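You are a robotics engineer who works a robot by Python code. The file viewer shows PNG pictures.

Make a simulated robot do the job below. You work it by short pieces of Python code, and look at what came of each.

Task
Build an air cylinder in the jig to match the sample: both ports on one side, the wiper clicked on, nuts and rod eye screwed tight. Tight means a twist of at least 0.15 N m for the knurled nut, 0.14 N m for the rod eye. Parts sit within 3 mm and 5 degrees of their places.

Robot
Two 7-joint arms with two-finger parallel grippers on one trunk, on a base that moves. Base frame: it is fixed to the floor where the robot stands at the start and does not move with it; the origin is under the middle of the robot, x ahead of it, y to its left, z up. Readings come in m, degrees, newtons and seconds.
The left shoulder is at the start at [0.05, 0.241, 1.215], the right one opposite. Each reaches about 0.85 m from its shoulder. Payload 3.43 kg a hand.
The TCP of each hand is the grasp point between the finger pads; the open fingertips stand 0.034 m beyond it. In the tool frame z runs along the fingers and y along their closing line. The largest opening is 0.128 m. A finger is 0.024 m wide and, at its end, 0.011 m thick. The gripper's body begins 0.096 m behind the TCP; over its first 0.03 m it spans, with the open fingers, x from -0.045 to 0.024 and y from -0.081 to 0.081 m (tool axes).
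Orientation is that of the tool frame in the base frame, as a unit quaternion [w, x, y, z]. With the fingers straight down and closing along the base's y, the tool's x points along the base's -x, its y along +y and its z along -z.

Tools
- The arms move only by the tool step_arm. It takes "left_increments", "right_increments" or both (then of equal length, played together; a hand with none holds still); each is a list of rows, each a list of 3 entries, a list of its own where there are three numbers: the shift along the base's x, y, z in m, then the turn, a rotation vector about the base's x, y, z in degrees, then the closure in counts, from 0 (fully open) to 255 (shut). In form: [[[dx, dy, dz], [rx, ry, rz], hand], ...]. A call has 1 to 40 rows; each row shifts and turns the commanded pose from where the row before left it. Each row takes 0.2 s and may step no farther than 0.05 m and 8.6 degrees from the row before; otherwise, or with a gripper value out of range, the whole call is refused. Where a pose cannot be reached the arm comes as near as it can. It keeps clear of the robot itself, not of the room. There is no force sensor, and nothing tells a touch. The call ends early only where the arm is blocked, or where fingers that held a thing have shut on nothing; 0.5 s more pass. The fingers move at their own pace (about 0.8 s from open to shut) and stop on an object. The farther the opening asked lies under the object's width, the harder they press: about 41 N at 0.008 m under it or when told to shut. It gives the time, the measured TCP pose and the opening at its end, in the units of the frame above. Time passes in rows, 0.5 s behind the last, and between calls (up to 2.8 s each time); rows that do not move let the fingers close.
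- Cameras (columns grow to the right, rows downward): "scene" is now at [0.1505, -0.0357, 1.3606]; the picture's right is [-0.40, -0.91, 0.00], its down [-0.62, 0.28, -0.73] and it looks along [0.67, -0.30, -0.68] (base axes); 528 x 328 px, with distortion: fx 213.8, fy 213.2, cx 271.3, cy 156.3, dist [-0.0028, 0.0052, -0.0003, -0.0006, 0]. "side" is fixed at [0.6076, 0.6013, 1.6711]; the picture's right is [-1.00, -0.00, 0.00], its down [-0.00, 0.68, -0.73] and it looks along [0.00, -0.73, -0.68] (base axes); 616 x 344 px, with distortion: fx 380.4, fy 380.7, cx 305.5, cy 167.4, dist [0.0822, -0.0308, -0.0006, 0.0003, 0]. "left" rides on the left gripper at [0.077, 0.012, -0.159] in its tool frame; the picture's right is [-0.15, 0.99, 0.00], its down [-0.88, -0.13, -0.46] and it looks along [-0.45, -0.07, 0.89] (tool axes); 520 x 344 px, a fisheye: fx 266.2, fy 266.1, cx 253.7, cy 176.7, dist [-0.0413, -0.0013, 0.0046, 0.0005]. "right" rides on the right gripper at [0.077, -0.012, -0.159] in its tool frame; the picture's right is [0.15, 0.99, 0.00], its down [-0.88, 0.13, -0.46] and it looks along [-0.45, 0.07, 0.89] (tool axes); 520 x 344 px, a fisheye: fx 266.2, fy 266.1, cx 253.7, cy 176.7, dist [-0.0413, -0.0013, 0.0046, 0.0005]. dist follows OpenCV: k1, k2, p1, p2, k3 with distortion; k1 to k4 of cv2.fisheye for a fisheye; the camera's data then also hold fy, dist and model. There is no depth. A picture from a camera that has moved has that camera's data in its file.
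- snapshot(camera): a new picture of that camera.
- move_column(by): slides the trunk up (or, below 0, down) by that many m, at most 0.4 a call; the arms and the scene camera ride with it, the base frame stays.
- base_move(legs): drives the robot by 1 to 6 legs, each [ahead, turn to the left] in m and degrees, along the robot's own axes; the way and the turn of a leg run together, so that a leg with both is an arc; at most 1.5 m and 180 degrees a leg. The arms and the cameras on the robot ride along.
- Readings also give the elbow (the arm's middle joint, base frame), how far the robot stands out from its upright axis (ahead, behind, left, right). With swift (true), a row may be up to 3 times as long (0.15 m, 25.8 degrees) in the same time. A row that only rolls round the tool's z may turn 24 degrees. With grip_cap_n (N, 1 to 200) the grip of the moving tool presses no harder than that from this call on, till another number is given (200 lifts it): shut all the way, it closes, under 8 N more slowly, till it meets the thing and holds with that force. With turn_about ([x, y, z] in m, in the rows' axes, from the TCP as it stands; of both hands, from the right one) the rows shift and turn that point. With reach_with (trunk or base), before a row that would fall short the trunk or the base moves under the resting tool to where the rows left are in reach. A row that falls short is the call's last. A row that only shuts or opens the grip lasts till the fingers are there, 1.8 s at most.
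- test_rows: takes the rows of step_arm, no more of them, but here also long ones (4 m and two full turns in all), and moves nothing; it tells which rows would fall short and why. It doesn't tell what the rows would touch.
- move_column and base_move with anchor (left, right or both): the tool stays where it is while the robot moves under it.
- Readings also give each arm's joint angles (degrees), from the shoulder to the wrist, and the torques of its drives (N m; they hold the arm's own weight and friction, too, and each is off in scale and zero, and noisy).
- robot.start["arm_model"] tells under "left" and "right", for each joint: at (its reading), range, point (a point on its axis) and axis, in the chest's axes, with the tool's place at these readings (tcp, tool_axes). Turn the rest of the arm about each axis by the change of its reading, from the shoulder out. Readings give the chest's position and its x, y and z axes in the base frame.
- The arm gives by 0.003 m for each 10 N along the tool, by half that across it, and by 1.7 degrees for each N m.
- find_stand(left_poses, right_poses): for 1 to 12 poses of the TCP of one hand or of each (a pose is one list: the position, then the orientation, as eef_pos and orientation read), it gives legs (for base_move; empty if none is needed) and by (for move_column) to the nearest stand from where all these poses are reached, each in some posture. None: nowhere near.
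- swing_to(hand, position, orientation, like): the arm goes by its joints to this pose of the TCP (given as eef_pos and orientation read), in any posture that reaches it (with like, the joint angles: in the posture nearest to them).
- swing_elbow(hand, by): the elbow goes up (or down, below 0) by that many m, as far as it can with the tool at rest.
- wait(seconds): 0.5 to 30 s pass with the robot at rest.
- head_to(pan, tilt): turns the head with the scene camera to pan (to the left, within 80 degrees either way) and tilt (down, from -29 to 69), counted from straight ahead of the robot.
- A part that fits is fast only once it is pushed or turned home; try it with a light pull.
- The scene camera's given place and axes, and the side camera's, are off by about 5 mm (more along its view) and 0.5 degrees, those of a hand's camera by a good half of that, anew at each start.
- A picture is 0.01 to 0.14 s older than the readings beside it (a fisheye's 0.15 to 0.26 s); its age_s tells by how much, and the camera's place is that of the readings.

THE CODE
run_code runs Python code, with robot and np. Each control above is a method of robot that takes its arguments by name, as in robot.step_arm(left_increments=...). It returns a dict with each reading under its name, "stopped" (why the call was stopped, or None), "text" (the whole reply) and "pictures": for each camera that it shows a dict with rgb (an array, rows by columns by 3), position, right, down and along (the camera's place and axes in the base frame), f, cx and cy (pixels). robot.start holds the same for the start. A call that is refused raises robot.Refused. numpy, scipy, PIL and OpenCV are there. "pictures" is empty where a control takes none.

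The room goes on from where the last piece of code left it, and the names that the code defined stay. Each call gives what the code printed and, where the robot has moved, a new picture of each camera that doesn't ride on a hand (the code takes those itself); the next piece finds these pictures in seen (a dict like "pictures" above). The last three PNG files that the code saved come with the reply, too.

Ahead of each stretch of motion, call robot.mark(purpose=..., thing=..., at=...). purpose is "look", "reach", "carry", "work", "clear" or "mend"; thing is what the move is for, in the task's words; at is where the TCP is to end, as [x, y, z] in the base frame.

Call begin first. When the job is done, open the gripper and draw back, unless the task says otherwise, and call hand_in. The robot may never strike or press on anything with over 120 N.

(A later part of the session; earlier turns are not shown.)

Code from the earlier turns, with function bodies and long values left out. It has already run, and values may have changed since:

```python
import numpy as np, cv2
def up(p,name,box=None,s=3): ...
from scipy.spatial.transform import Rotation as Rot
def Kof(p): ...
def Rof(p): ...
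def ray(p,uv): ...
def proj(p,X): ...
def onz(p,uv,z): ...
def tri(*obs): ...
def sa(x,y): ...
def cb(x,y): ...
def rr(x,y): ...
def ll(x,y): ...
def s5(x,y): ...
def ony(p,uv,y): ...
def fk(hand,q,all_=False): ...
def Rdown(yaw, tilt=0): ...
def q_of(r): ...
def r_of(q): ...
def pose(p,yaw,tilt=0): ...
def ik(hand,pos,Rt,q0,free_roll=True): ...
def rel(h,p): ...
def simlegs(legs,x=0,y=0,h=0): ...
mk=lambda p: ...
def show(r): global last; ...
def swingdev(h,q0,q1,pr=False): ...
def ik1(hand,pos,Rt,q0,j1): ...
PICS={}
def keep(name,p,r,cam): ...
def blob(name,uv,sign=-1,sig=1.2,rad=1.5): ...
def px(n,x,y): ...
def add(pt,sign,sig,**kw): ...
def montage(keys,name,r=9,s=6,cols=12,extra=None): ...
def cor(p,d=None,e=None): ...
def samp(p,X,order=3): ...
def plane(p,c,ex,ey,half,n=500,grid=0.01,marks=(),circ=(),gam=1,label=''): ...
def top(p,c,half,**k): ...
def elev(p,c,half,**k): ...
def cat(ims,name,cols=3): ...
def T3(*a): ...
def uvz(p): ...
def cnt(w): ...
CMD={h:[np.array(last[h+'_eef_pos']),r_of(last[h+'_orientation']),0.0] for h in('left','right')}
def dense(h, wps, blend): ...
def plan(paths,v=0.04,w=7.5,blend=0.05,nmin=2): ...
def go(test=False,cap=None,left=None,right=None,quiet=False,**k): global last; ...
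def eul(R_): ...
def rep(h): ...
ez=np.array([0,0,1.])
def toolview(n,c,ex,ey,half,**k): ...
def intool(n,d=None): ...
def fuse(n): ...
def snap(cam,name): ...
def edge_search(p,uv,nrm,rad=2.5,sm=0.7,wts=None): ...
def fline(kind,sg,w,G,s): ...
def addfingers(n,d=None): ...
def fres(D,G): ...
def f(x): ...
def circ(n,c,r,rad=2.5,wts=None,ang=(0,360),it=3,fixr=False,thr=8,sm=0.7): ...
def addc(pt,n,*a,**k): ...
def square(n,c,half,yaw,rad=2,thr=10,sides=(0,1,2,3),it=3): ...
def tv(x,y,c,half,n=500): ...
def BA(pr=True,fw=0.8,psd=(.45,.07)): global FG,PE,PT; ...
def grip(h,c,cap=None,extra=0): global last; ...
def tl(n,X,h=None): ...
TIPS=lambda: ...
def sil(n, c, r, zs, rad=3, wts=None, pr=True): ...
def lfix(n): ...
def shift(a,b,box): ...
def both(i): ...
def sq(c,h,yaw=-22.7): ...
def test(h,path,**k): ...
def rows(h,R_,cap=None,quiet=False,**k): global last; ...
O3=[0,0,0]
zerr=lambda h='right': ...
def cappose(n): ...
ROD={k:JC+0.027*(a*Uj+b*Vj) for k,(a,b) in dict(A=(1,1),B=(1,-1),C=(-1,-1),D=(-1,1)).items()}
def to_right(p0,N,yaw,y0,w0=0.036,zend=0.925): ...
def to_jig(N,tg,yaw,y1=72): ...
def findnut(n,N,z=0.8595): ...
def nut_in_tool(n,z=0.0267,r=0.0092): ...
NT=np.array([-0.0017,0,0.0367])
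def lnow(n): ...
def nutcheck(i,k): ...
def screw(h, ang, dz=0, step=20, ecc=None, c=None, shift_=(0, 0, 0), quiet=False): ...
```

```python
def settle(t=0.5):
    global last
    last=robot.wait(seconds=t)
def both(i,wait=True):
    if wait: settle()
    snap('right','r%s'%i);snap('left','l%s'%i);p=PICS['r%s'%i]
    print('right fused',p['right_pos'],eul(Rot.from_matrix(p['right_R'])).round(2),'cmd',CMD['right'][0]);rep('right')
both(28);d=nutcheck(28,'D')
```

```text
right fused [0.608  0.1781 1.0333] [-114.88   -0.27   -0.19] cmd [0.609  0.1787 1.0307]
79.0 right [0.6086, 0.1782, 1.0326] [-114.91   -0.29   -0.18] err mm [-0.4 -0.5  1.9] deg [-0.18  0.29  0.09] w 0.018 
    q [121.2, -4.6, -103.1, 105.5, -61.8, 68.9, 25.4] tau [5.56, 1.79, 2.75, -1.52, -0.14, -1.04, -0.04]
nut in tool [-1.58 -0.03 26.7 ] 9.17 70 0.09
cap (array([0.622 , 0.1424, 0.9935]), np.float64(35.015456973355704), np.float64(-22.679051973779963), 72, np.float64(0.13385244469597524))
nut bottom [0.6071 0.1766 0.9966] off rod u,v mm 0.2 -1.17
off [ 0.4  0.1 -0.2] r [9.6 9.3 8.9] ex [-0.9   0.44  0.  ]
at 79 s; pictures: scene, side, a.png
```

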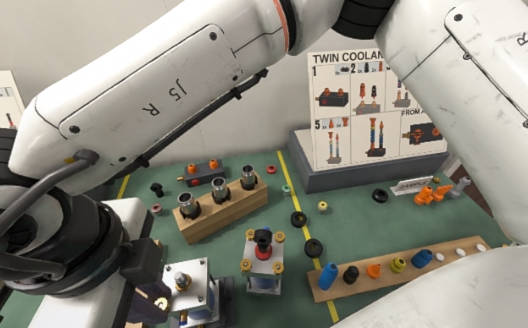

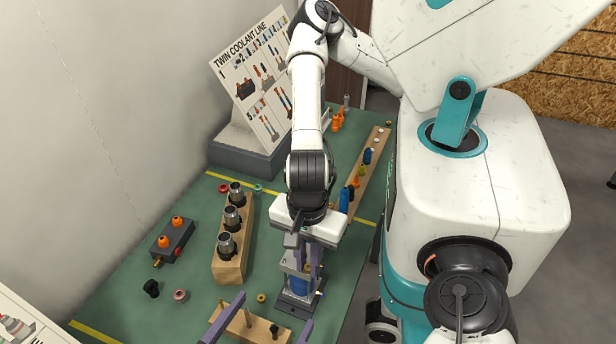

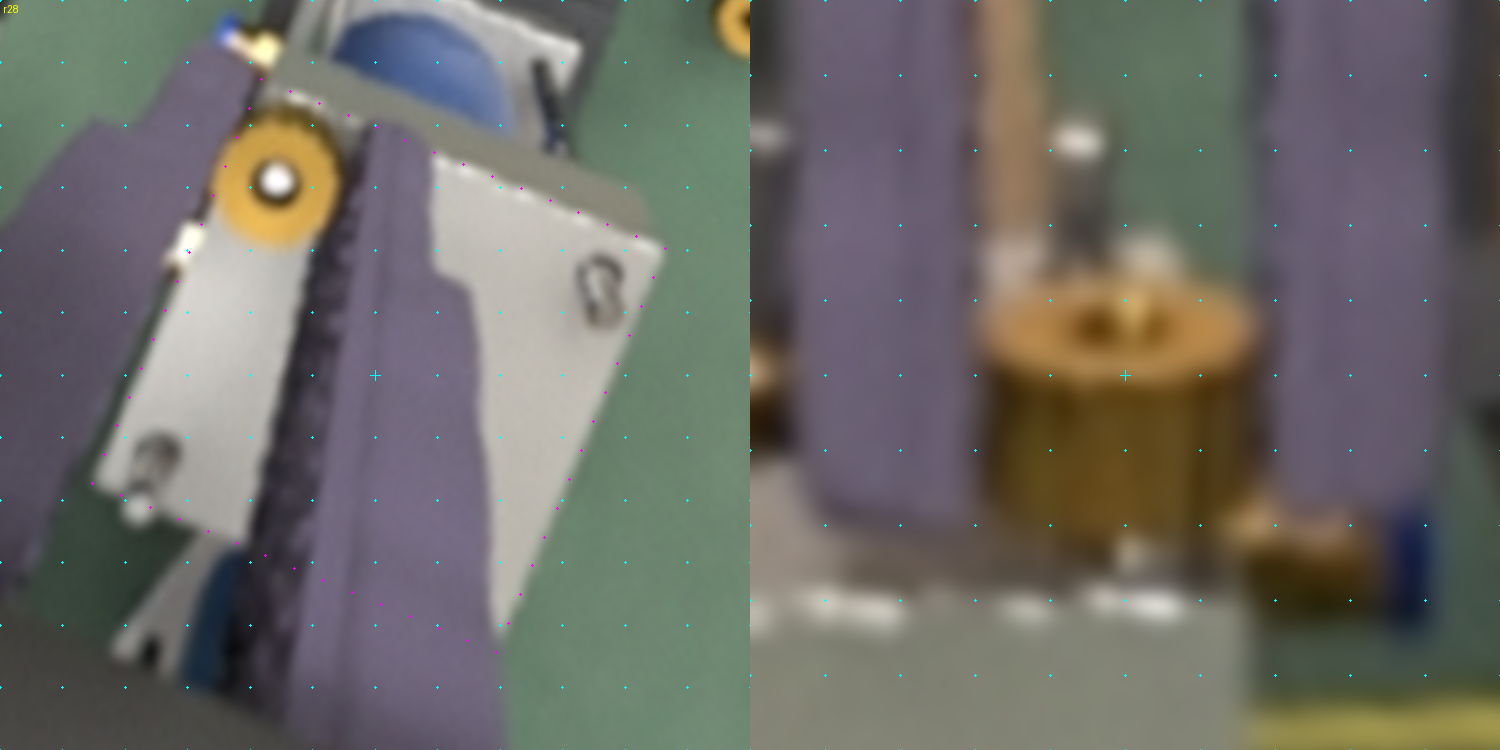

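```python
screw('right',-140,-0.0005,step=20)
both(29);d=nutcheck(29,'D')
```

```text
80.9 right [0.6083, 0.1761, 1.0347] [105.28  -0.23  -0.11] err mm [-0.4  0.6  4.5] deg [ 0.25 -0.05  0.27] w 0.018 
    q [145.8, -13.5, -120.2, 106.8, -31.2, 48.2, 144.1] tau [4.66, 5.02, 0.71, -2.08, -0.19, -0.73, 0.04]
right fused [0.6077 0.1754 1.0343] [104.95  -0.29  -0.31] cmd [0.6087 0.1755 1.0302]
81.4 right [0.6083, 0.1761, 1.0348] [104.95  -0.21  -0.27] err mm [-0.4  0.6  4.6] deg [ 0.27 -0.21 -0.05] w 0.018 
    q [145.9, -13.5, -120.3, 106.8, -31.1, 48.1, 144.3] tau [4.64, 4.35, 0.71, -2.4, -0.36, -0.41, 0.05]
nut in tool [-1.79 -0.02 26.7 ] 9.24 71 0.08
cap (array([0.6223, 0.1423, 0.9935]), np.float64(35.12675880368428), np.float64(-22.984277416548466), 84, np.float64(0.08741774029810401))
nut bottom [0.6074 0.1774 0.9976] off rod u,v mm -0.26 -0.28
off [nan nan nan] r [nan nan nan] ex [-0.9   0.44  0.  ]
at 81 s; pictures: scene, side, a.png
```

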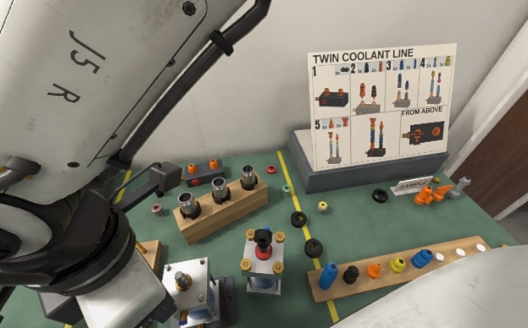

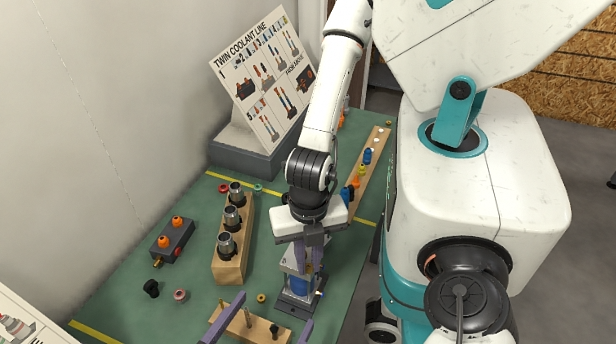

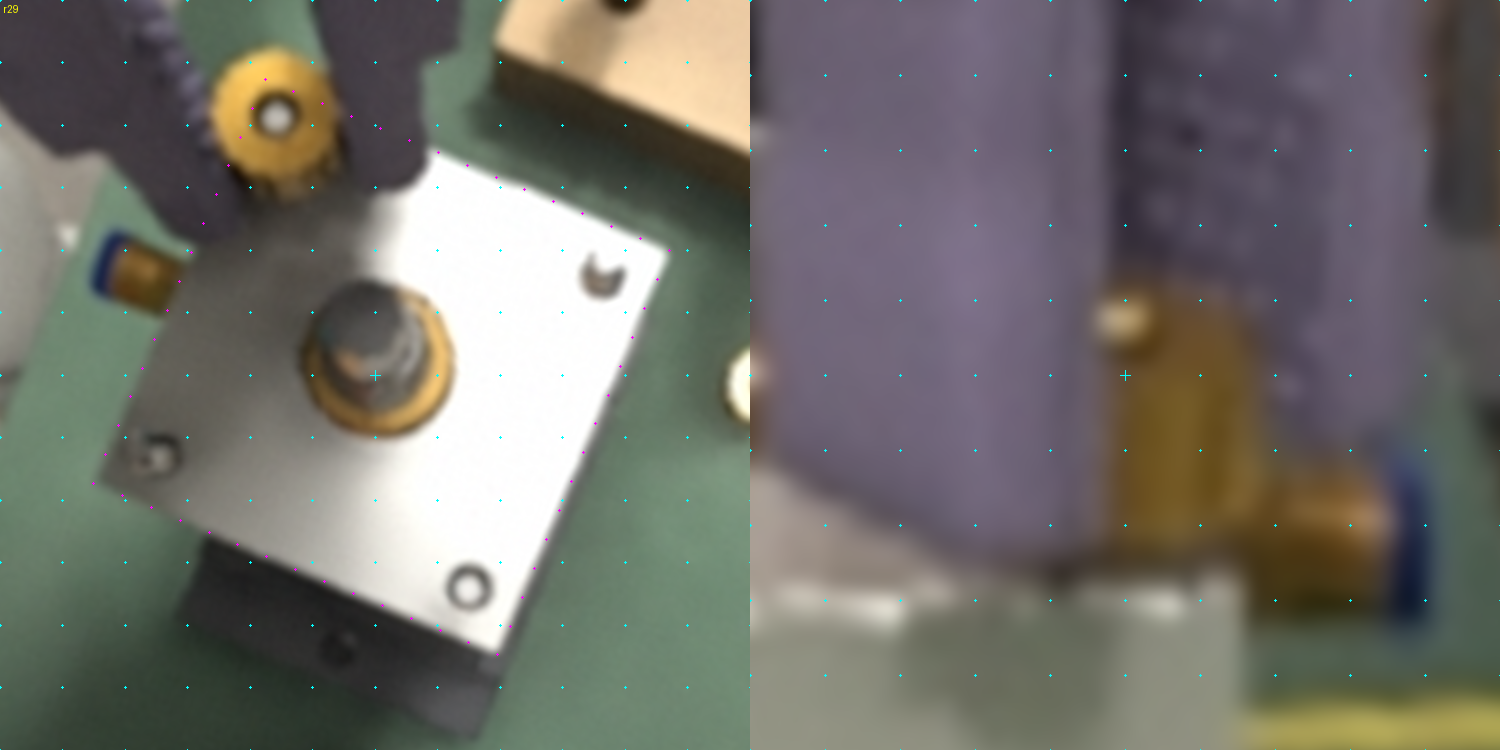

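```python
snap('side','s29')
ims=[plane(intool(n),(-0.0018,0,0.0267),(0,1,0),(1,0,0),0.016,grid=0.002,label=n) for n in('r26','r28','r29')]
ims+=[elev(lnow(n),ROD['D']+1.0*ez,0.02,grid=0.002,gam=0.8,label=n) for n in('l24','l28','l29')]
cat(ims,'a.png')
for n in('l24','l26','l28','l29'): print(n,shift('l3',n,(160,190,230,235)),shift('l24',n,(215,108,285,160)))
```

```text
l24 [0.1757 0.1234] [-0.  0.]
l26 [0.0575 0.4174] [0.0954 0.215 ]
l28 [-0.0025  0.517 ] [0.1804 0.4194]
l29 [-0.1316  0.6205] [-0.1831  0.5089]
at 81 s; pictures: a.png
```

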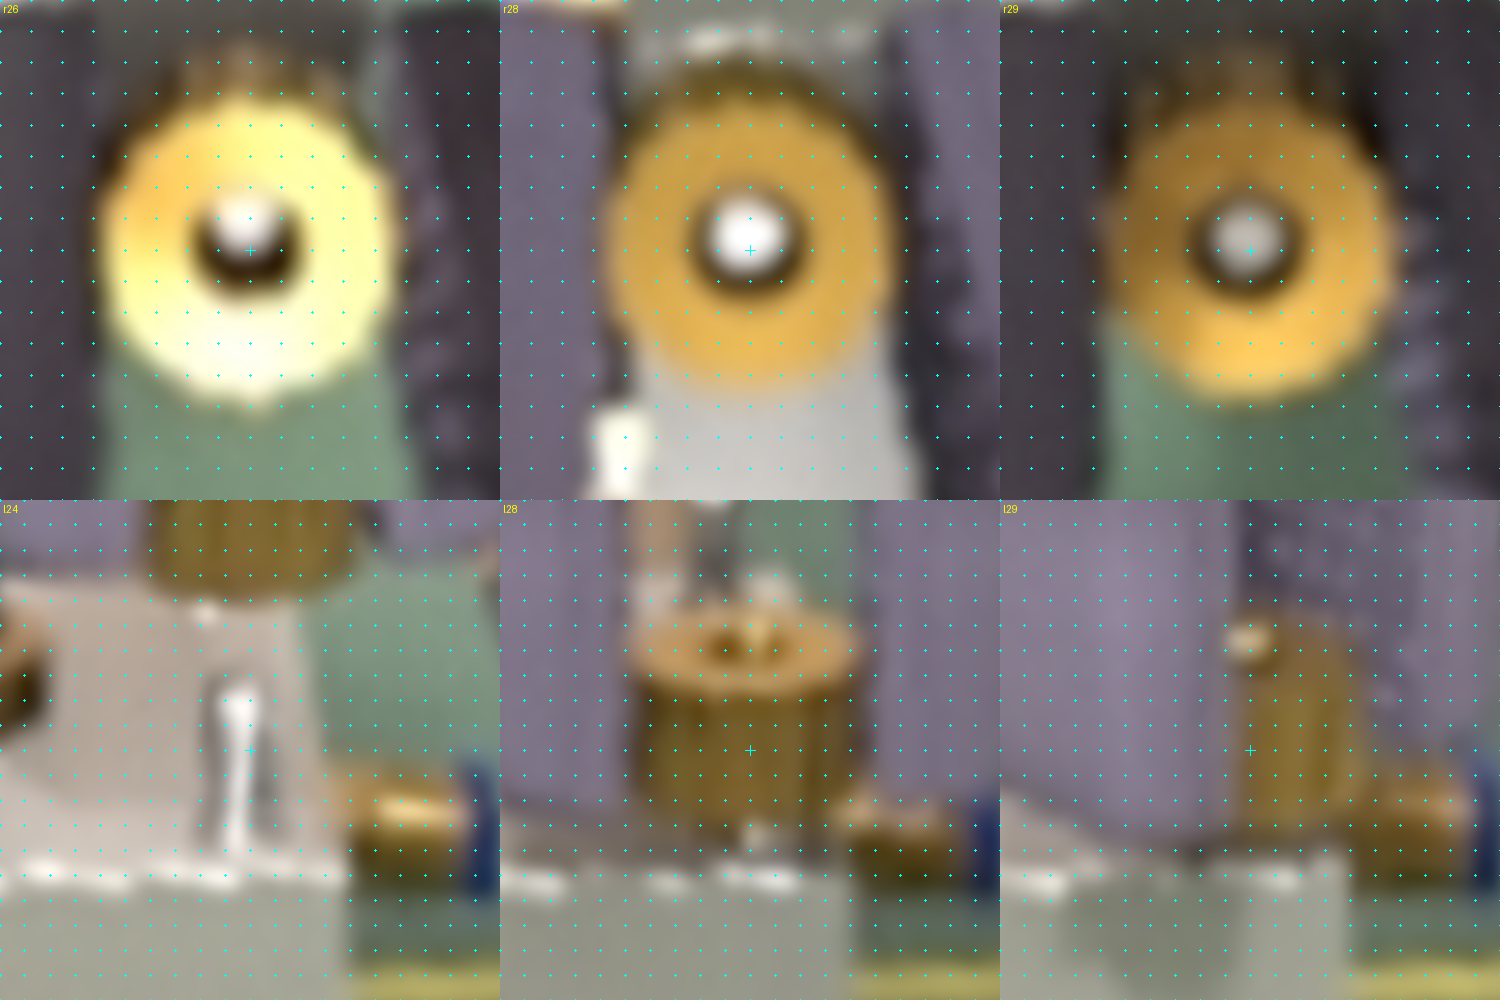

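```python
rows('right',[([0,0,0.0025],O3,255)]*3)
both(30)
cat([elev(lnow(n),ROD['D']+1.0*ez,0.02,grid=0.002,gam=0.8,label=n) for n in('l29','l30')]+[plane(intool(n),(-0.0018,0,0.0267),(0,1,0),(1,0,0),0.016,grid=0.002,label=n) for n in('r30',)],'a.png')
```

```text
82.4 right [0.6082, 0.1742, 1.0344] [104.95  -0.16  -0.02] err mm [-0.5 -1.3 -3.3] deg [ 0.16  0.02 -0.05] w 0.018 
    q [146.1, -13.3, -120.2, 106.8, -31.0, 48.5, 144.2] tau [6.39, 8.37, 2.98, -5.26, 0.13, -0.5, -0.1]
right fused [0.6084 0.1741 1.0335] [104.85  -0.09  -0.08] cmd [0.6087 0.1755 1.0377]
82.9 right [0.6084, 0.1743, 1.0344] [104.86  -0.16  -0.02] err mm [-0.3 -1.2 -3.3] deg [ 0.16  0.02 -0.14] w 0.018 
    q [146.0, -13.4, -120.2, 106.7, -31.0, 48.6, 144.2] tau [6.92, 8.51, 3.23, -5.4, 0.11, -0.84, -0.01]
at 83 s; pictures: scene, side, a.png
```

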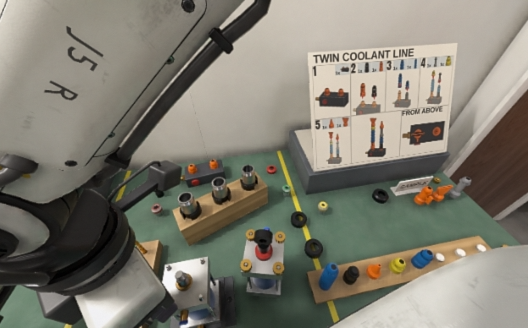

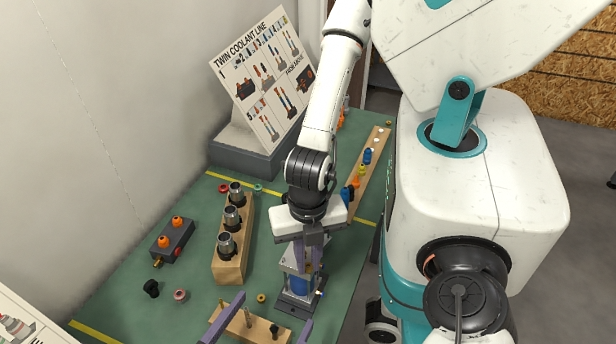

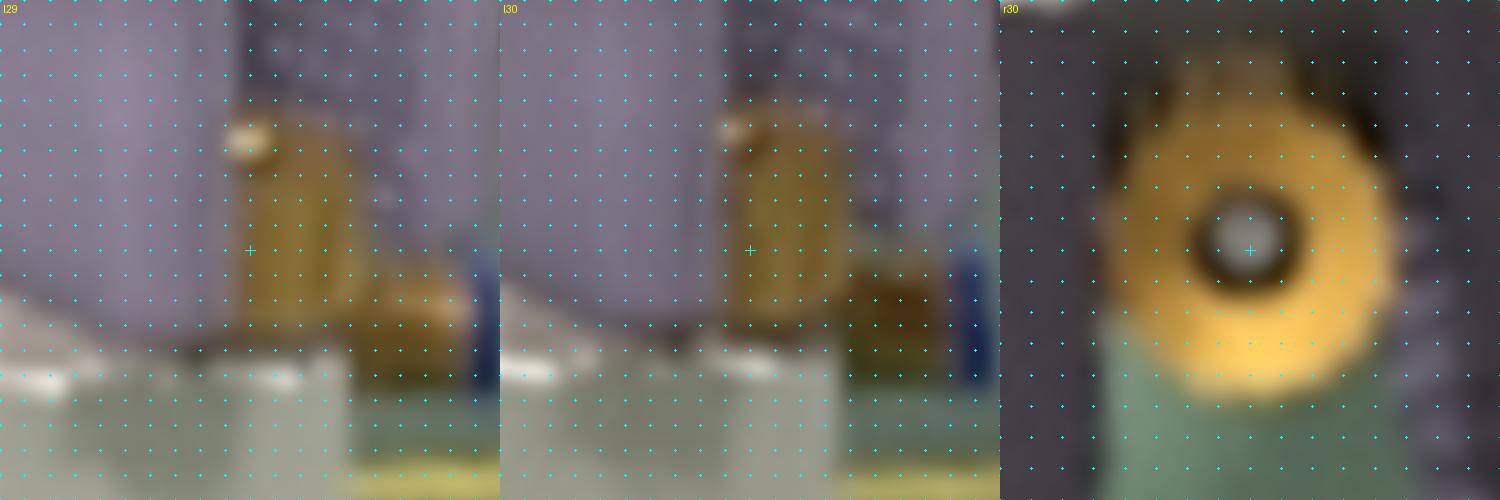

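```python
Z3=np.zeros(3)
def rewind(h,ang,ax,zhi,zgrip,w=0.027):
    c=cnt(w);p=CMD[h][0];n=int(np.ceil(abs(ang)/23));hi=np.r_[ax[:2],zhi]
    R_=[(O3,O3,c),(hi-p,O3,c)]+[(O3,[0,0,ang/n],c)]*n+[([0,0,zgrip-zhi],O3,c),(O3,O3,255)]
    rows(h,R_)
AX=np.array([0.6078,0.1761,0])
rewind('right',335,AX,1.038,1.0335)
both(31);d=nutcheck(31,'D')
```

```text
88.4 right [0.6065, 0.1769, 1.0339] [79.93 -0.16  0.01] err mm [-1.3  0.8  0.4] deg [ 0.16 -0.01 -0.07] w 0.0171 
    q [100.6, -2.0, -87.9, 106.6, -79.4, 88.6, -161.8] tau [7.07, 1.31, 4.27, -0.51, -0.05, 0.04, -0.03]
right fused [0.6065 0.1757 1.033 ] [79.97 -0.08 -0.01] cmd [0.6078 0.1761 1.0335]
88.9 right [0.6065, 0.1769, 1.0339] [79.93 -0.16  0.01] err mm [-1.3  0.8  0.4] deg [ 0.16 -0.01 -0.07] w 0.0171 
    q [100.6, -2.0, -87.9, 106.6, -79.4, 88.6, -161.8] tau [7.1, 1.31, 4.15, -0.56, -0.01, 0.08, -0.01]
nut in tool [-1.08 -0.01 26.7 ] 9.39 72 0.15
cap (array([0.6217, 0.1418, 0.9935]), np.float64(34.84293854631339), np.float64(-22.75468221642267), 90, np.float64(0.08837677693994195))
nut bottom [0.6067 0.1768 0.9963] off rod u,v mm -0.32 -0.35
off [nan nan 1.4] r [nan nan 7.5] ex [-0.9   0.44  0.  ]
at 89 s; pictures: scene, side, a.png
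```

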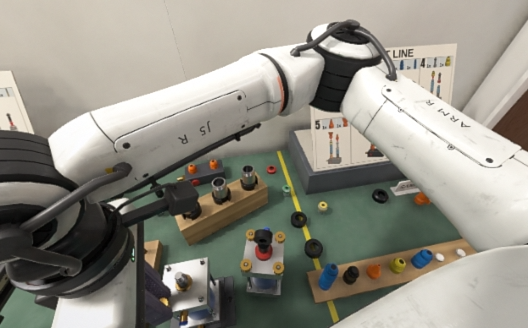

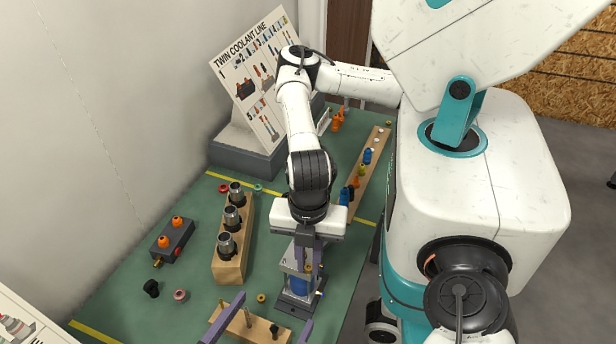

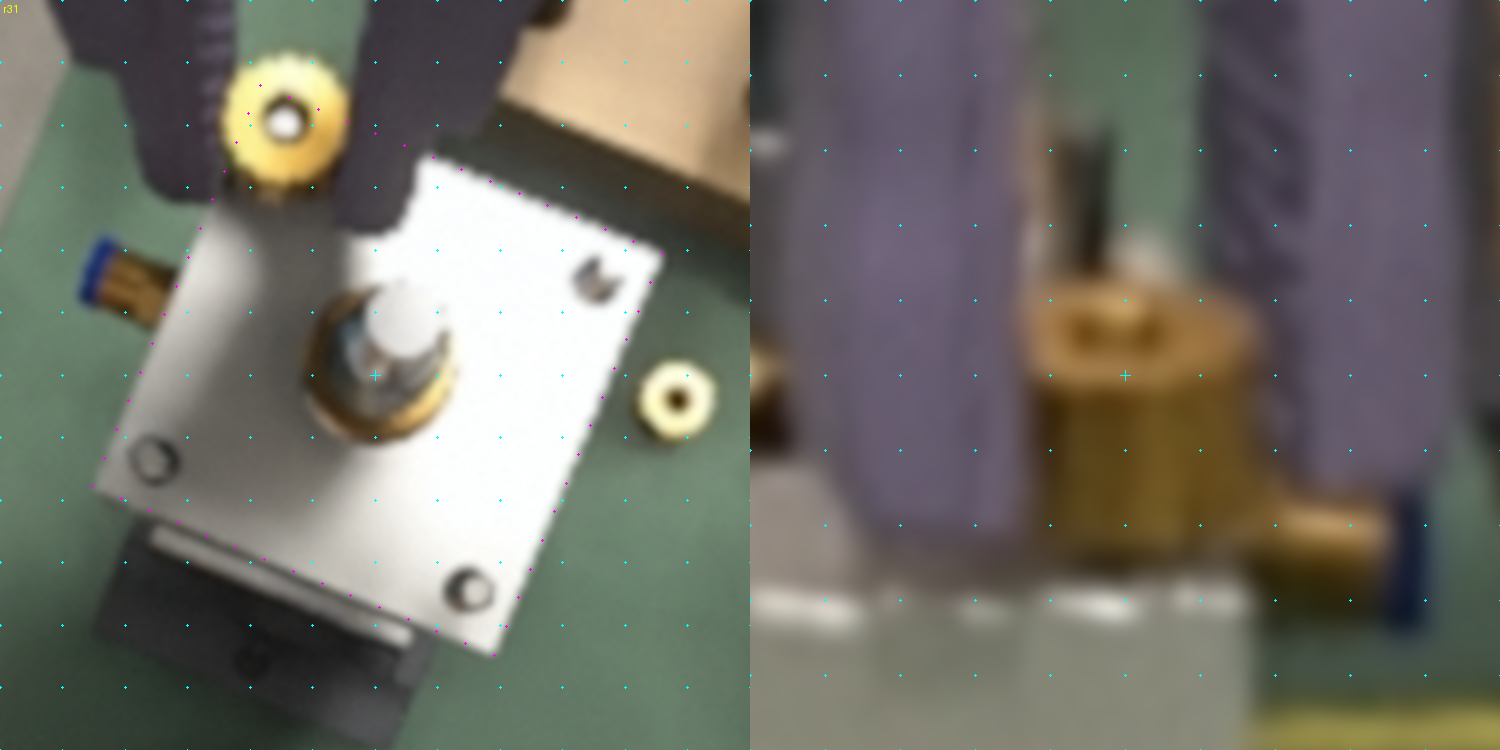

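```python
def stroke(h,total,parts,dz,ecc=Z3,lim=0.17):
    done=0
    for i in range(parts):
        screw(h,-total/parts,dz/parts,step=22.5,ecc=ecc);done+=total/parts
        if last['stopped'] or abs(last[h+'_joint torques'][6])>lim: break
    print('turned',done);return done
NT=np.array([-0.0006,0,0.0367])
stroke('right',356,4,-0.0016,NT)
both(32);d=nutcheck(32,'D')
```

```text
90.2 right [0.6063, 0.1775, 1.0323] [-9.18  0.    0.  ] err mm [-1.   0.7 -0.8] deg [ 0.    0.   -0.18] w 0.017 
    q [107.7, -2.2, -93.0, 106.5, -74.0, 81.6, -74.1] tau [7.16, 1.72, 3.9, -1.11, 0.01, 0.2, 0.04]
91.4 right [0.6078, 0.1779, 1.0332] [-98.03  -0.16   0.01] err mm [-0.2  0.6  0.5] deg [-0.16  0.01 -0.03] w 0.017 
    q [116.5, -3.4, -99.7, 106.2, -66.6, 73.0, 11.3] tau [7.01, 2.47, 3.8, -1.32, 0.01, 0.05, 0.05]
92.7 right [0.6085, 0.1778, 1.0324] [173.    -0.23   0.01] err mm [0.  1.2 0.1] deg [0.01 0.23 0.  ] w 0.017 
    q [130.0, -6.6, -109.7, 106.3, -52.9, 60.3, 92.1] tau [6.54, 3.94, 3.12, -2.08, 0.01, -0.11, 0.03]
93.9 right [0.6072, 0.1764, 1.0327] [83.51 -0.57 -0.05] err mm [-0.6  0.3  0.8] deg [ 0.56 -0.11 -0.49] w 0.0174 
    q [147.6, -14.6, -121.4, 106.9, -28.1, 46.8, 163.4] tau [4.85, 5.49, 1.33, -2.71, -0.08, -0.3, 0.0]
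turned 356.0
right fused [0.6069 0.1758 1.0322] [83.51 -0.43 -0.04] cmd [0.6078 0.1761 1.0319]
94.4 right [0.6072, 0.1764, 1.0327] [83.51 -0.57 -0.05] err mm [-0.6  0.3  0.8] deg [ 0.56 -0.11 -0.49] w 0.0174 
    q [147.6, -14.6, -121.4, 106.9, -28.1, 46.8, 163.4] tau [4.85, 5.55, 1.34, -2.77, -0.1, -0.19, 0.0]
nut in tool [-1.05  0.03 26.7 ] 9.32 72 0.15
cap (array([0.6222, 0.142 , 0.9935]), np.float64(34.89367202421638), np.float64(-22.7805476389525), 88, np.float64(0.08551458913669663))
nut bottom [0.6071 0.1771 0.9955] off rod u,v mm -0.4 -0.38
off [nan nan nan] r [nan nan nan] ex [-0.9   0.44  0.  ]
at 94 s; pictures: scene, side, a.png
```

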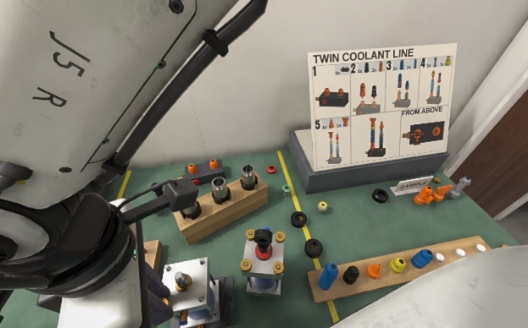

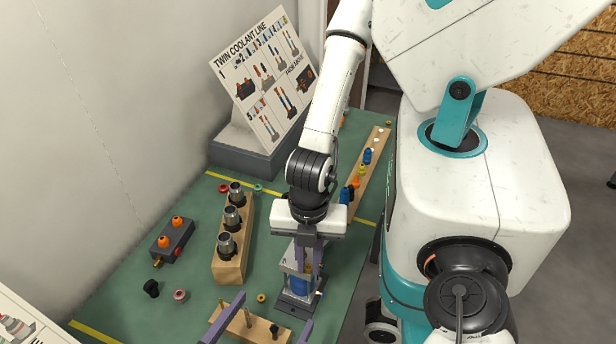

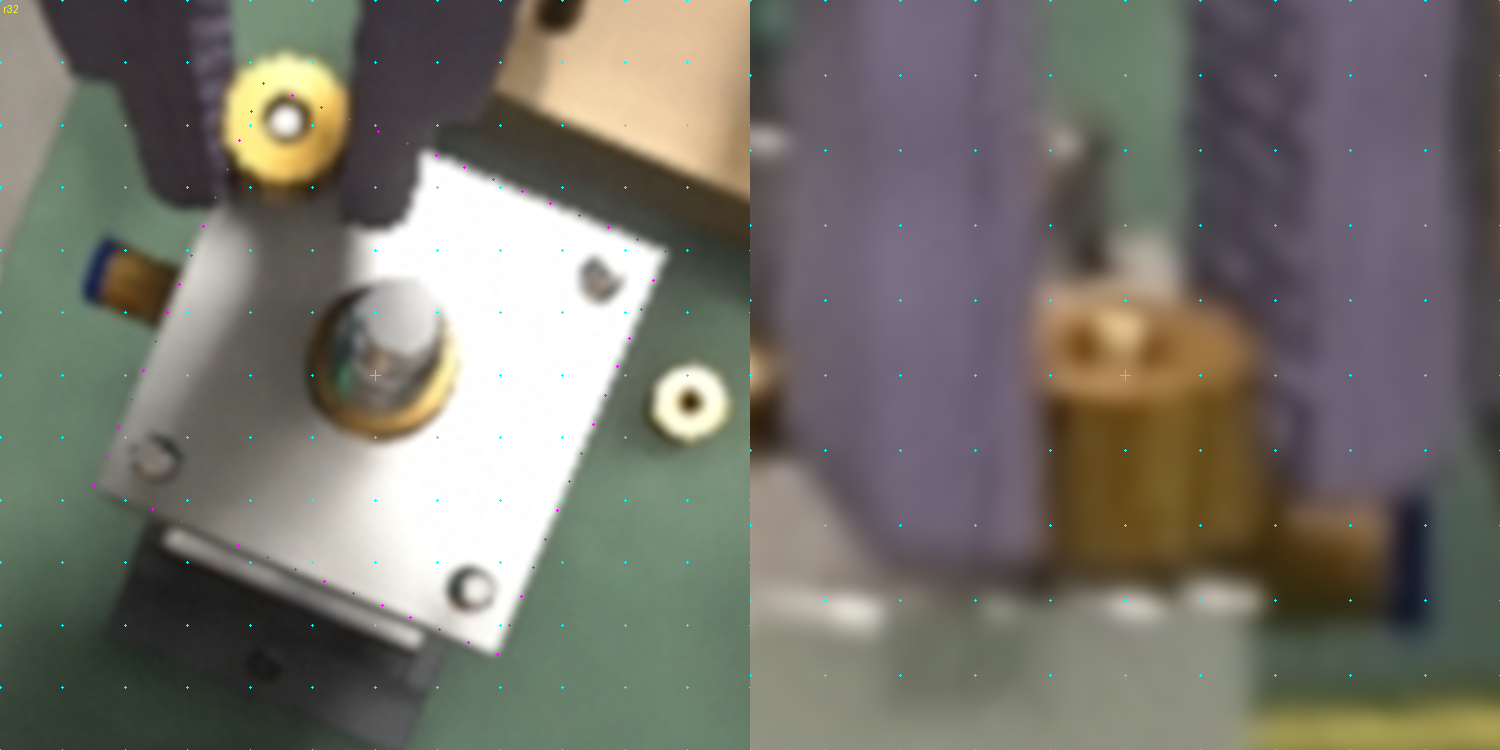

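```python
rewind('right',356,AX,1.038,1.0333)
stroke('right',356,2,-0.001,NT)
both(33);d=nutcheck(33,'D')
```

```text
100.1 right [0.6081, 0.1765, 1.033] [80.02 -0.07  0.09] err mm [ 0.3  0.4 -0.3] deg [0.09 0.07 0.02] w 0.0175 
    q [99.6, -2.0, -87.0, 106.6, -80.2, 89.7, -161.6] tau [7.28, 0.86, 4.17, -0.47, -0.05, 0.09, 0.0]
102.2 right [0.6073, 0.1766, 1.0321] [-98.19  -0.02  -0.32] err mm [-0.7 -0.7 -0.7] deg [ 0.02  0.32 -0.19] w 0.0173 
    q [115.2, -3.0, -98.6, 106.0, -67.4, 74.4, 11.9] tau [7.17, 2.3, 3.84, -1.26, 0.0, -0.06, 0.03]
104.3 right [0.6086, 0.1777, 1.0317] [83.51 -0.08  0.09] err mm [ 0.8  1.6 -0.6] deg [ 0.09  0.08 -0.49] w 0.0172 
    q [144.4, -13.1, -119.4, 106.4, -33.2, 49.3, 167.4] tau [4.93, 5.4, 0.94, -3.01, -0.22, 0.04, -0.06]
turned 356.0
right fused [0.6074 0.1771 1.0313] [83.52 -0.05  0.11] cmd [0.6078 0.1761 1.0323]
104.8 right [0.6086, 0.1777, 1.0317] [83.51 -0.08  0.09] err mm [ 0.8  1.6 -0.6] deg [ 0.09  0.08 -0.49] w 0.0172 
    q [144.4, -13.1, -119.4, 106.4, -33.2, 49.3, 167.4] tau [4.97, 5.52, 1.18, -2.75, -0.25, 0.07, -0.03]
nut in tool [-0.29 -0.08 26.7 ] 9.32 72 0.09
cap (array([0.6224, 0.1427, 0.9935]), np.float64(34.70373311942583), np.float64(-22.69822945577694), 89, np.float64(0.08502600026903195))
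nut bottom [0.6074 0.1774 0.9946] off rod u,v mm -0.18 -0.64
off [nan nan nan] r [nan nan nan] ex [-0.9   0.44  0.  ]
at 105 s; pictures: scene, side, a.png
```

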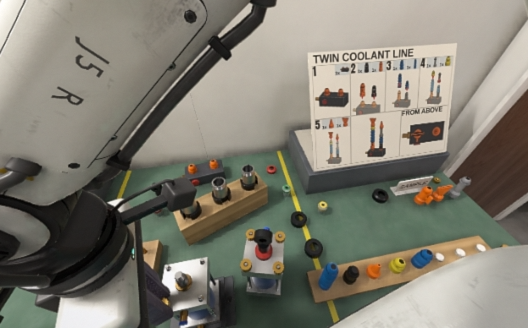

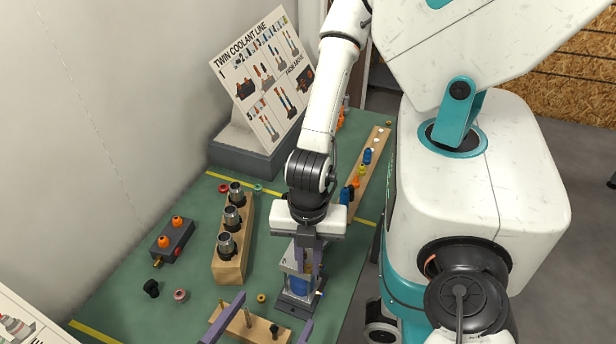

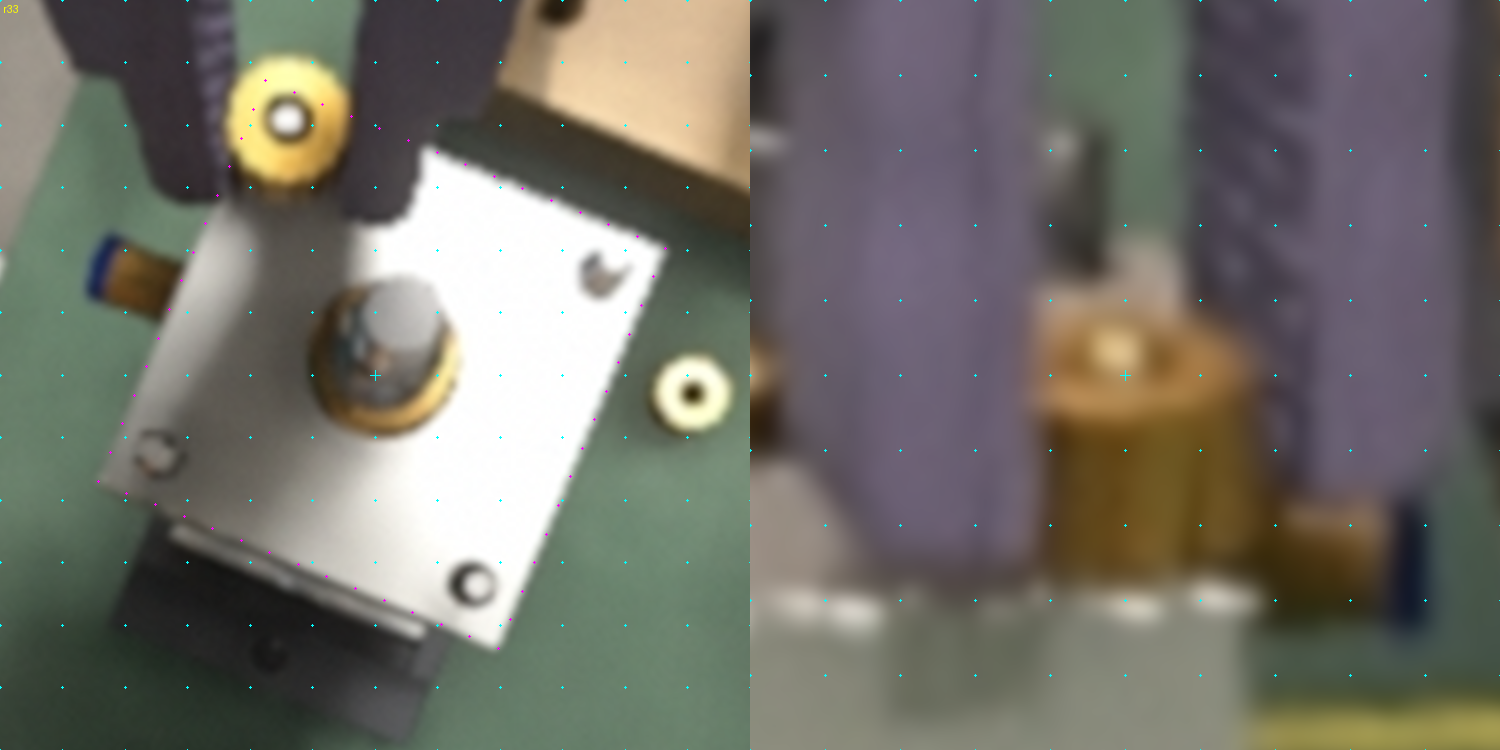

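```python
NT=np.array([-0.0003,0,0.0367])
rewind('right',356,AX,1.038,1.0322)
stroke('right',352,4,-0.001,NT)
both(34);d=nutcheck(34,'D')
```

```text
110.3 right [0.6071, 0.1752, 1.0306] [79.86 -0.18 -0.15] err mm [-0.7 -0.9 -1.6] deg [ 0.15 -0.18 -0.14] w 0.0176 
    q [99.7, -2.0, -87.4, 106.8, -80.3, 89.4, -161.4] tau [7.34, 0.89, 4.26, -0.53, -0.06, 0.12, 0.06]
111.6 right [0.6067, 0.178, 1.0311] [-8.26  0.1  -0.24] err mm [-0.9  1.6 -0.8] deg [-0.22  0.13 -0.26] w 0.0176 
    q [104.4, -2.2, -91.0, 106.3, -76.5, 84.7, -74.4] tau [7.47, 2.7, 3.81, -1.27, -0.25, 0.48, 0.03]
112.9 right [0.6071, 0.1771, 1.0307] [-96.08   0.     0.  ] err mm [-0.8  0.4 -1. ] deg [ 0.    0.   -0.08] w 0.0176 
    q [113.0, -2.9, -97.6, 106.2, -69.6, 75.8, 10.7] tau [6.57, 2.9, 3.76, -1.31, 0.04, 0.11, 0.06]
114.2 right [0.6081, 0.177, 1.03] [175.64  -0.01  -0.34] err mm [-0.1  0.6 -1.4] deg [ 0.34 -0.01 -0.36] w 0.0176 
    q [124.6, -4.9, -106.1, 106.5, -59.2, 64.6, 93.5] tau [6.74, 3.33, 3.48, -1.87, 0.03, -0.12, 0.01]
115.3 right [0.6076, 0.1763, 1.0308] [87.89  0.08 -0.08] err mm [-0.2  0.2 -0.4] deg [-0.08 -0.08 -0.11] w 0.0172 
    q [140.0, -11.1, -116.8, 106.6, -40.1, 51.8, 168.5] tau [5.65, 5.84, 2.11, -2.68, -0.06, -0.25, 0.04]
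turned 352.0
right fused [0.6065 0.1758 1.0298] [87.93 -0.03  0.05] cmd [0.6078 0.1761 1.0312]
115.8 right [0.6076, 0.1762, 1.0308] [87.89 -0.08  0.08] err mm [-0.2  0.1 -0.4] deg [ 0.08  0.08 -0.11] w 0.0172 
    q [140.0, -11.0, -116.7, 106.7, -40.2, 51.7, 168.4] tau [5.24, 5.79, 2.2, -2.81, -0.09, -0.01, -0.09]
nut in tool [-1.1   0.02 26.7 ] 9.32 72 0.15
cap (array([0.6218, 0.1418, 0.9935]), np.float64(34.7896497048933), np.float64(-22.682874214939066), 81, np.float64(0.10452324927733514))
nut bottom [0.6065 0.1769 0.9931] off rod u,v mm -0.54 -0.43
off [nan nan nan] r [nan nan nan] ex [-0.9   0.44  0.  ]
at 116 s; pictures: scene, side, a.png
```

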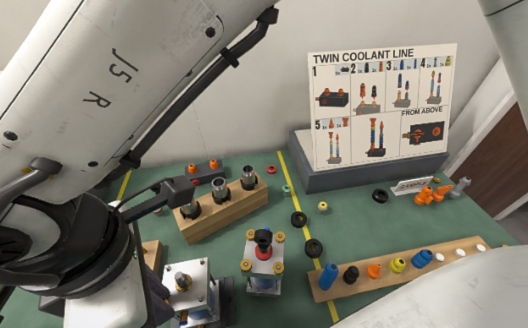

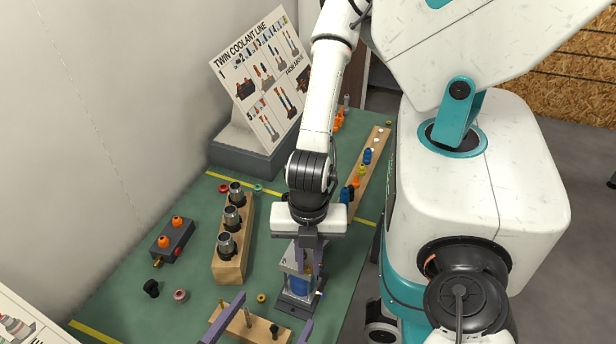

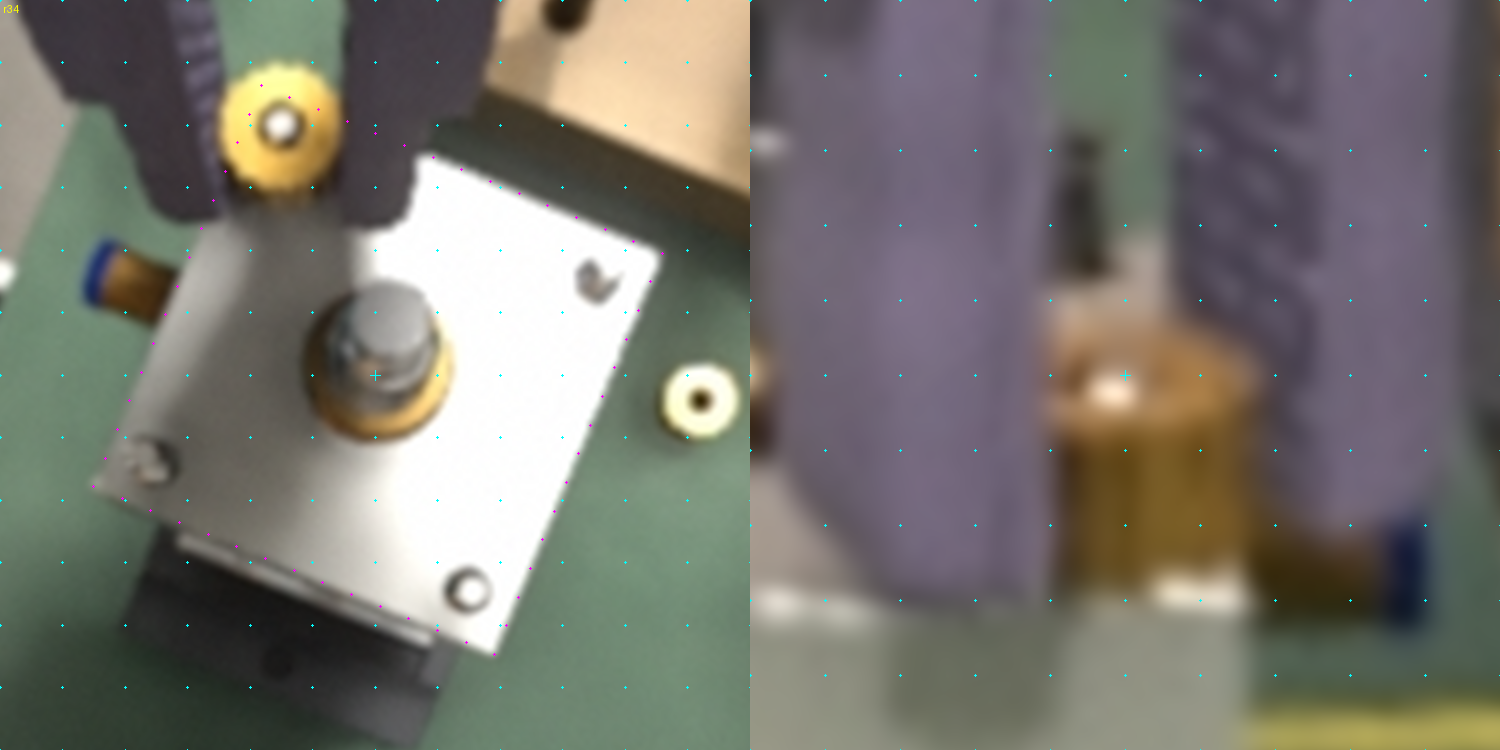

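```python
AX=np.array([0.6078,0.1765,0])
rewind('right',352,AX,1.038,1.0318)
stroke('right',352,8,-0.001,Z3,lim=0.15)
both(35);d=nutcheck(35,'D')
```

```text
121.4 right [0.6077, 0.1779, 1.0305] [80.02 -0.09 -0.07] err mm [-0.1  1.4 -1.3] deg [ 0.07 -0.09  0.02] w 0.0182 
    q [97.6, -2.3, -86.2, 106.6, -81.9, 91.1, -161.3] tau [7.22, 0.85, 4.22, -0.38, 0.0, 0.06, -0.04]
122.3 right [0.6077, 0.178, 1.0304] [35.75 -0.04 -0.25] err mm [-0.1  1.5 -1.3] deg [-0.18 -0.18 -0.25] w 0.0182 
    q [100.5, -2.3, -88.4, 106.5, -79.7, 88.3, -117.5] tau [7.4, 1.11, 4.19, -0.68, 0.02, -0.09, 0.16]
turned 44.0
right fused [0.6074 0.1772 1.0299] [35.84 -0.   -0.21] cmd [0.6078 0.1765 1.0317]
122.8 right [0.6077, 0.1779, 1.0304] [35.75 -0.04 -0.25] err mm [-0.1  1.4 -1.3] deg [-0.18 -0.18 -0.25] w 0.0182 
    q [100.5, -2.2, -88.4, 106.5, -79.7, 88.3, -117.5] tau [7.0, 1.52, 4.27, -0.61, -0.01, 0.0, 0.0]
nut in tool [-0.42 -0.11 26.7 ] 9.89 66 0.15
cap (array([0.6223, 0.1427, 0.9935]), np.float64(34.93992965198388), np.float64(-22.810961385450106), 81, np.float64(0.09273616953888819))
nut bottom [0.6078 0.1772 0.9932] off rod u,v mm 0.43 -0.66
off [nan nan nan] r [nan nan nan] ex [-0.9   0.44  0.  ]
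at 123 s; pictures: scene, side, a.png
```

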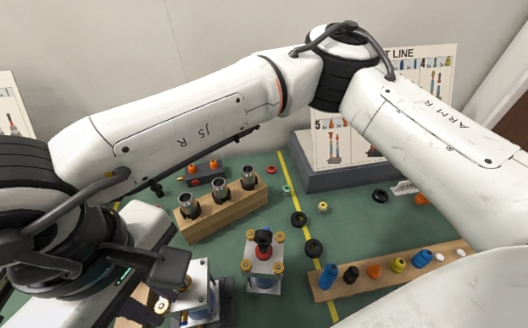

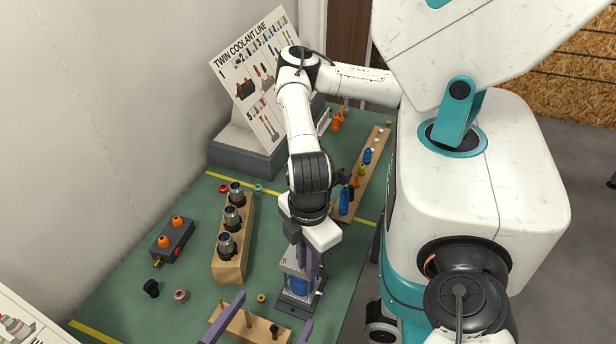

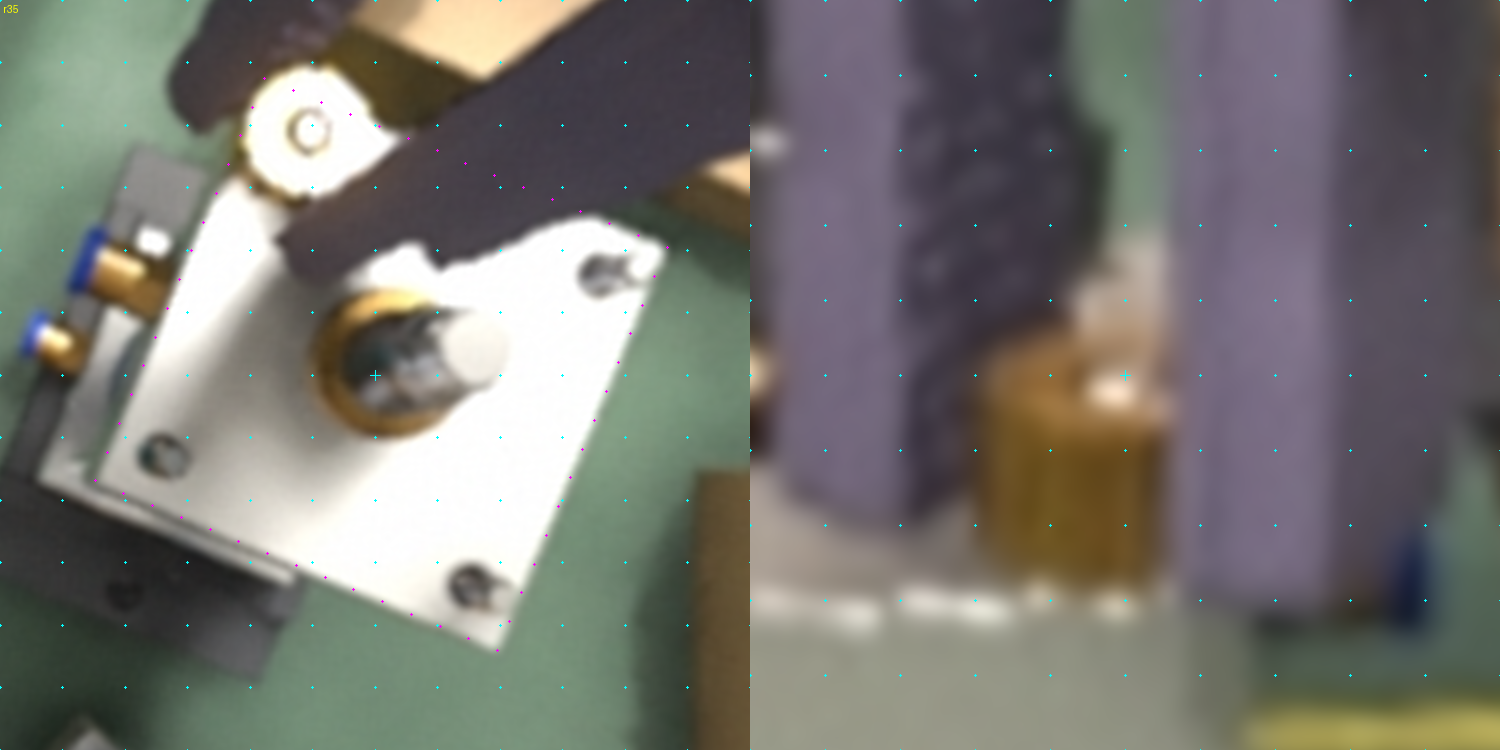

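```python
def tau7(h,n=4):
    v=[]
    for i in range(n): settle();v.append(last[h+'_joint torques'][6])
    print('   tau7',v);return float(np.mean(v))
def brief(h):
    e=np.degrees((r_of(last[h+'_orientation'])*CMD[h][1].inv()).as_rotvec())
    print(last['t'],'j7',last[h+'_joint angles'][6],'tau7',last[h+'_joint torques'][6],'yawerr',e[2].round(2),'w',last[h+'_gripper_width'],'z',last[h+'_eef_pos'][2],'err',((np.array(last[h+'_eef_pos'])-CMD[h][0])*1000).round(1),'tau5,6',last[h+'_joint torques'][4:6])
def creep(h,step,maxang,lim,pitch=0.001,ecc=Z3):
    done=0
    while done+step<=maxang and last[h+'_joint angles'][6]+step<170:
        screw(h,-step,-pitch*step/360,step=22.5,ecc=ecc,quiet=True);done+=step;brief(h)
        if last['stopped']: break
        if abs(last[h+'_joint torques'][6])>lim-0.04 and abs(tau7(h))>lim: break
    print('turned',done);return done
creep('right',22,308,0.13)
```

```text
123.4 j7 -95.9 tau7 0.17 yawerr 0.01 w 0.0181 z 1.0303 err [-0.1  1.5 -1.3] tau5,6 [0.02, 0.05]
   tau7 [0.07, 0.04, 0.03, 0.0]
126.4 j7 -74.2 tau7 0.12 yawerr 0.09 w 0.0167 z 1.0303 err [ 0.1  1.5 -1.3] tau5,6 [-0.01, -0.1]
   tau7 [0.11, 0.05, 0.07, 0.05]
129.0 j7 -53.1 tau7 0.32 yawerr 0.23 w 0.0173 z 1.0302 err [ 0.   1.5 -1.3] tau5,6 [0.01, 0.02]
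   tau7 [0.17, 0.16, 0.14, 0.09]
turned 66
at 131 s; pictures: scene, side
```

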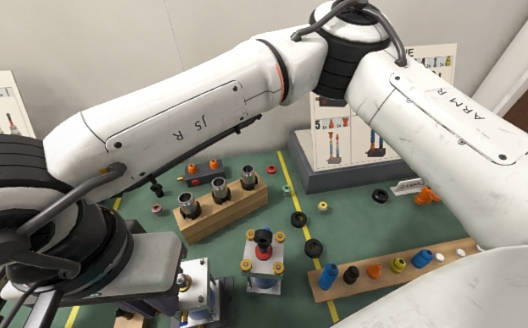

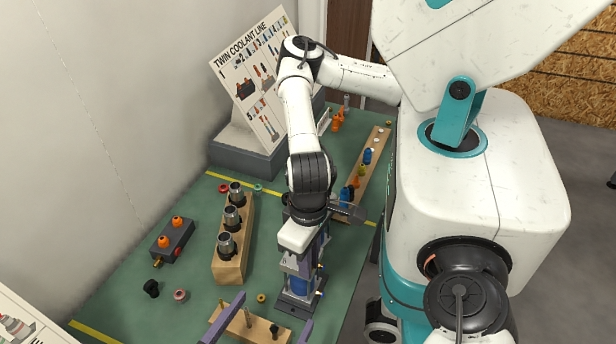

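```python
snap('right','r36')
rows('right',[(O3,[0,0,-7],255)],cap=200,quiet=True);brief('right');tau7('right',2);snap('right','r37')
for i in range(2):
    if abs(last['right_joint torques'][6])>0.4: break
    rows('right',[(O3,[0,0,-7],255)],quiet=True);brief('right');tau7('right',2);snap('right','r%d'%(38+i))
def nuttop(n,k): return top(n,PICS[n]['right_pos']*[1,1,0]+1.0045*ez,0.016,grid=0)
cat([nuttop(n,'D') for n in('r36','r37','r38','r39') if n in PICS],'a.png',2)
```

```text
131.7 j7 -46.3 tau7 0.3 yawerr 0.38 w 0.0176 z 1.0302 err [ 0.2  1.3 -1.3] tau5,6 [0.1, -0.04]
   tau7 [0.25, 0.19]
133.4 j7 -39.6 tau7 0.38 yawerr 0.46 w 0.0179 z 1.0302 err [ 0.1  1.5 -1.3] tau5,6 [0.03, -0.1]
   tau7 [0.3, 0.21]
135.0 j7 -32.4 tau7 0.27 yawerr 0.33 w 0.0177 z 1.0302 err [ 0.1  1.6 -1.3] tau5,6 [0.08, 0.01]
   tau7 [0.14, 0.14]
at 136 s; pictures: scene, side, a.png
```

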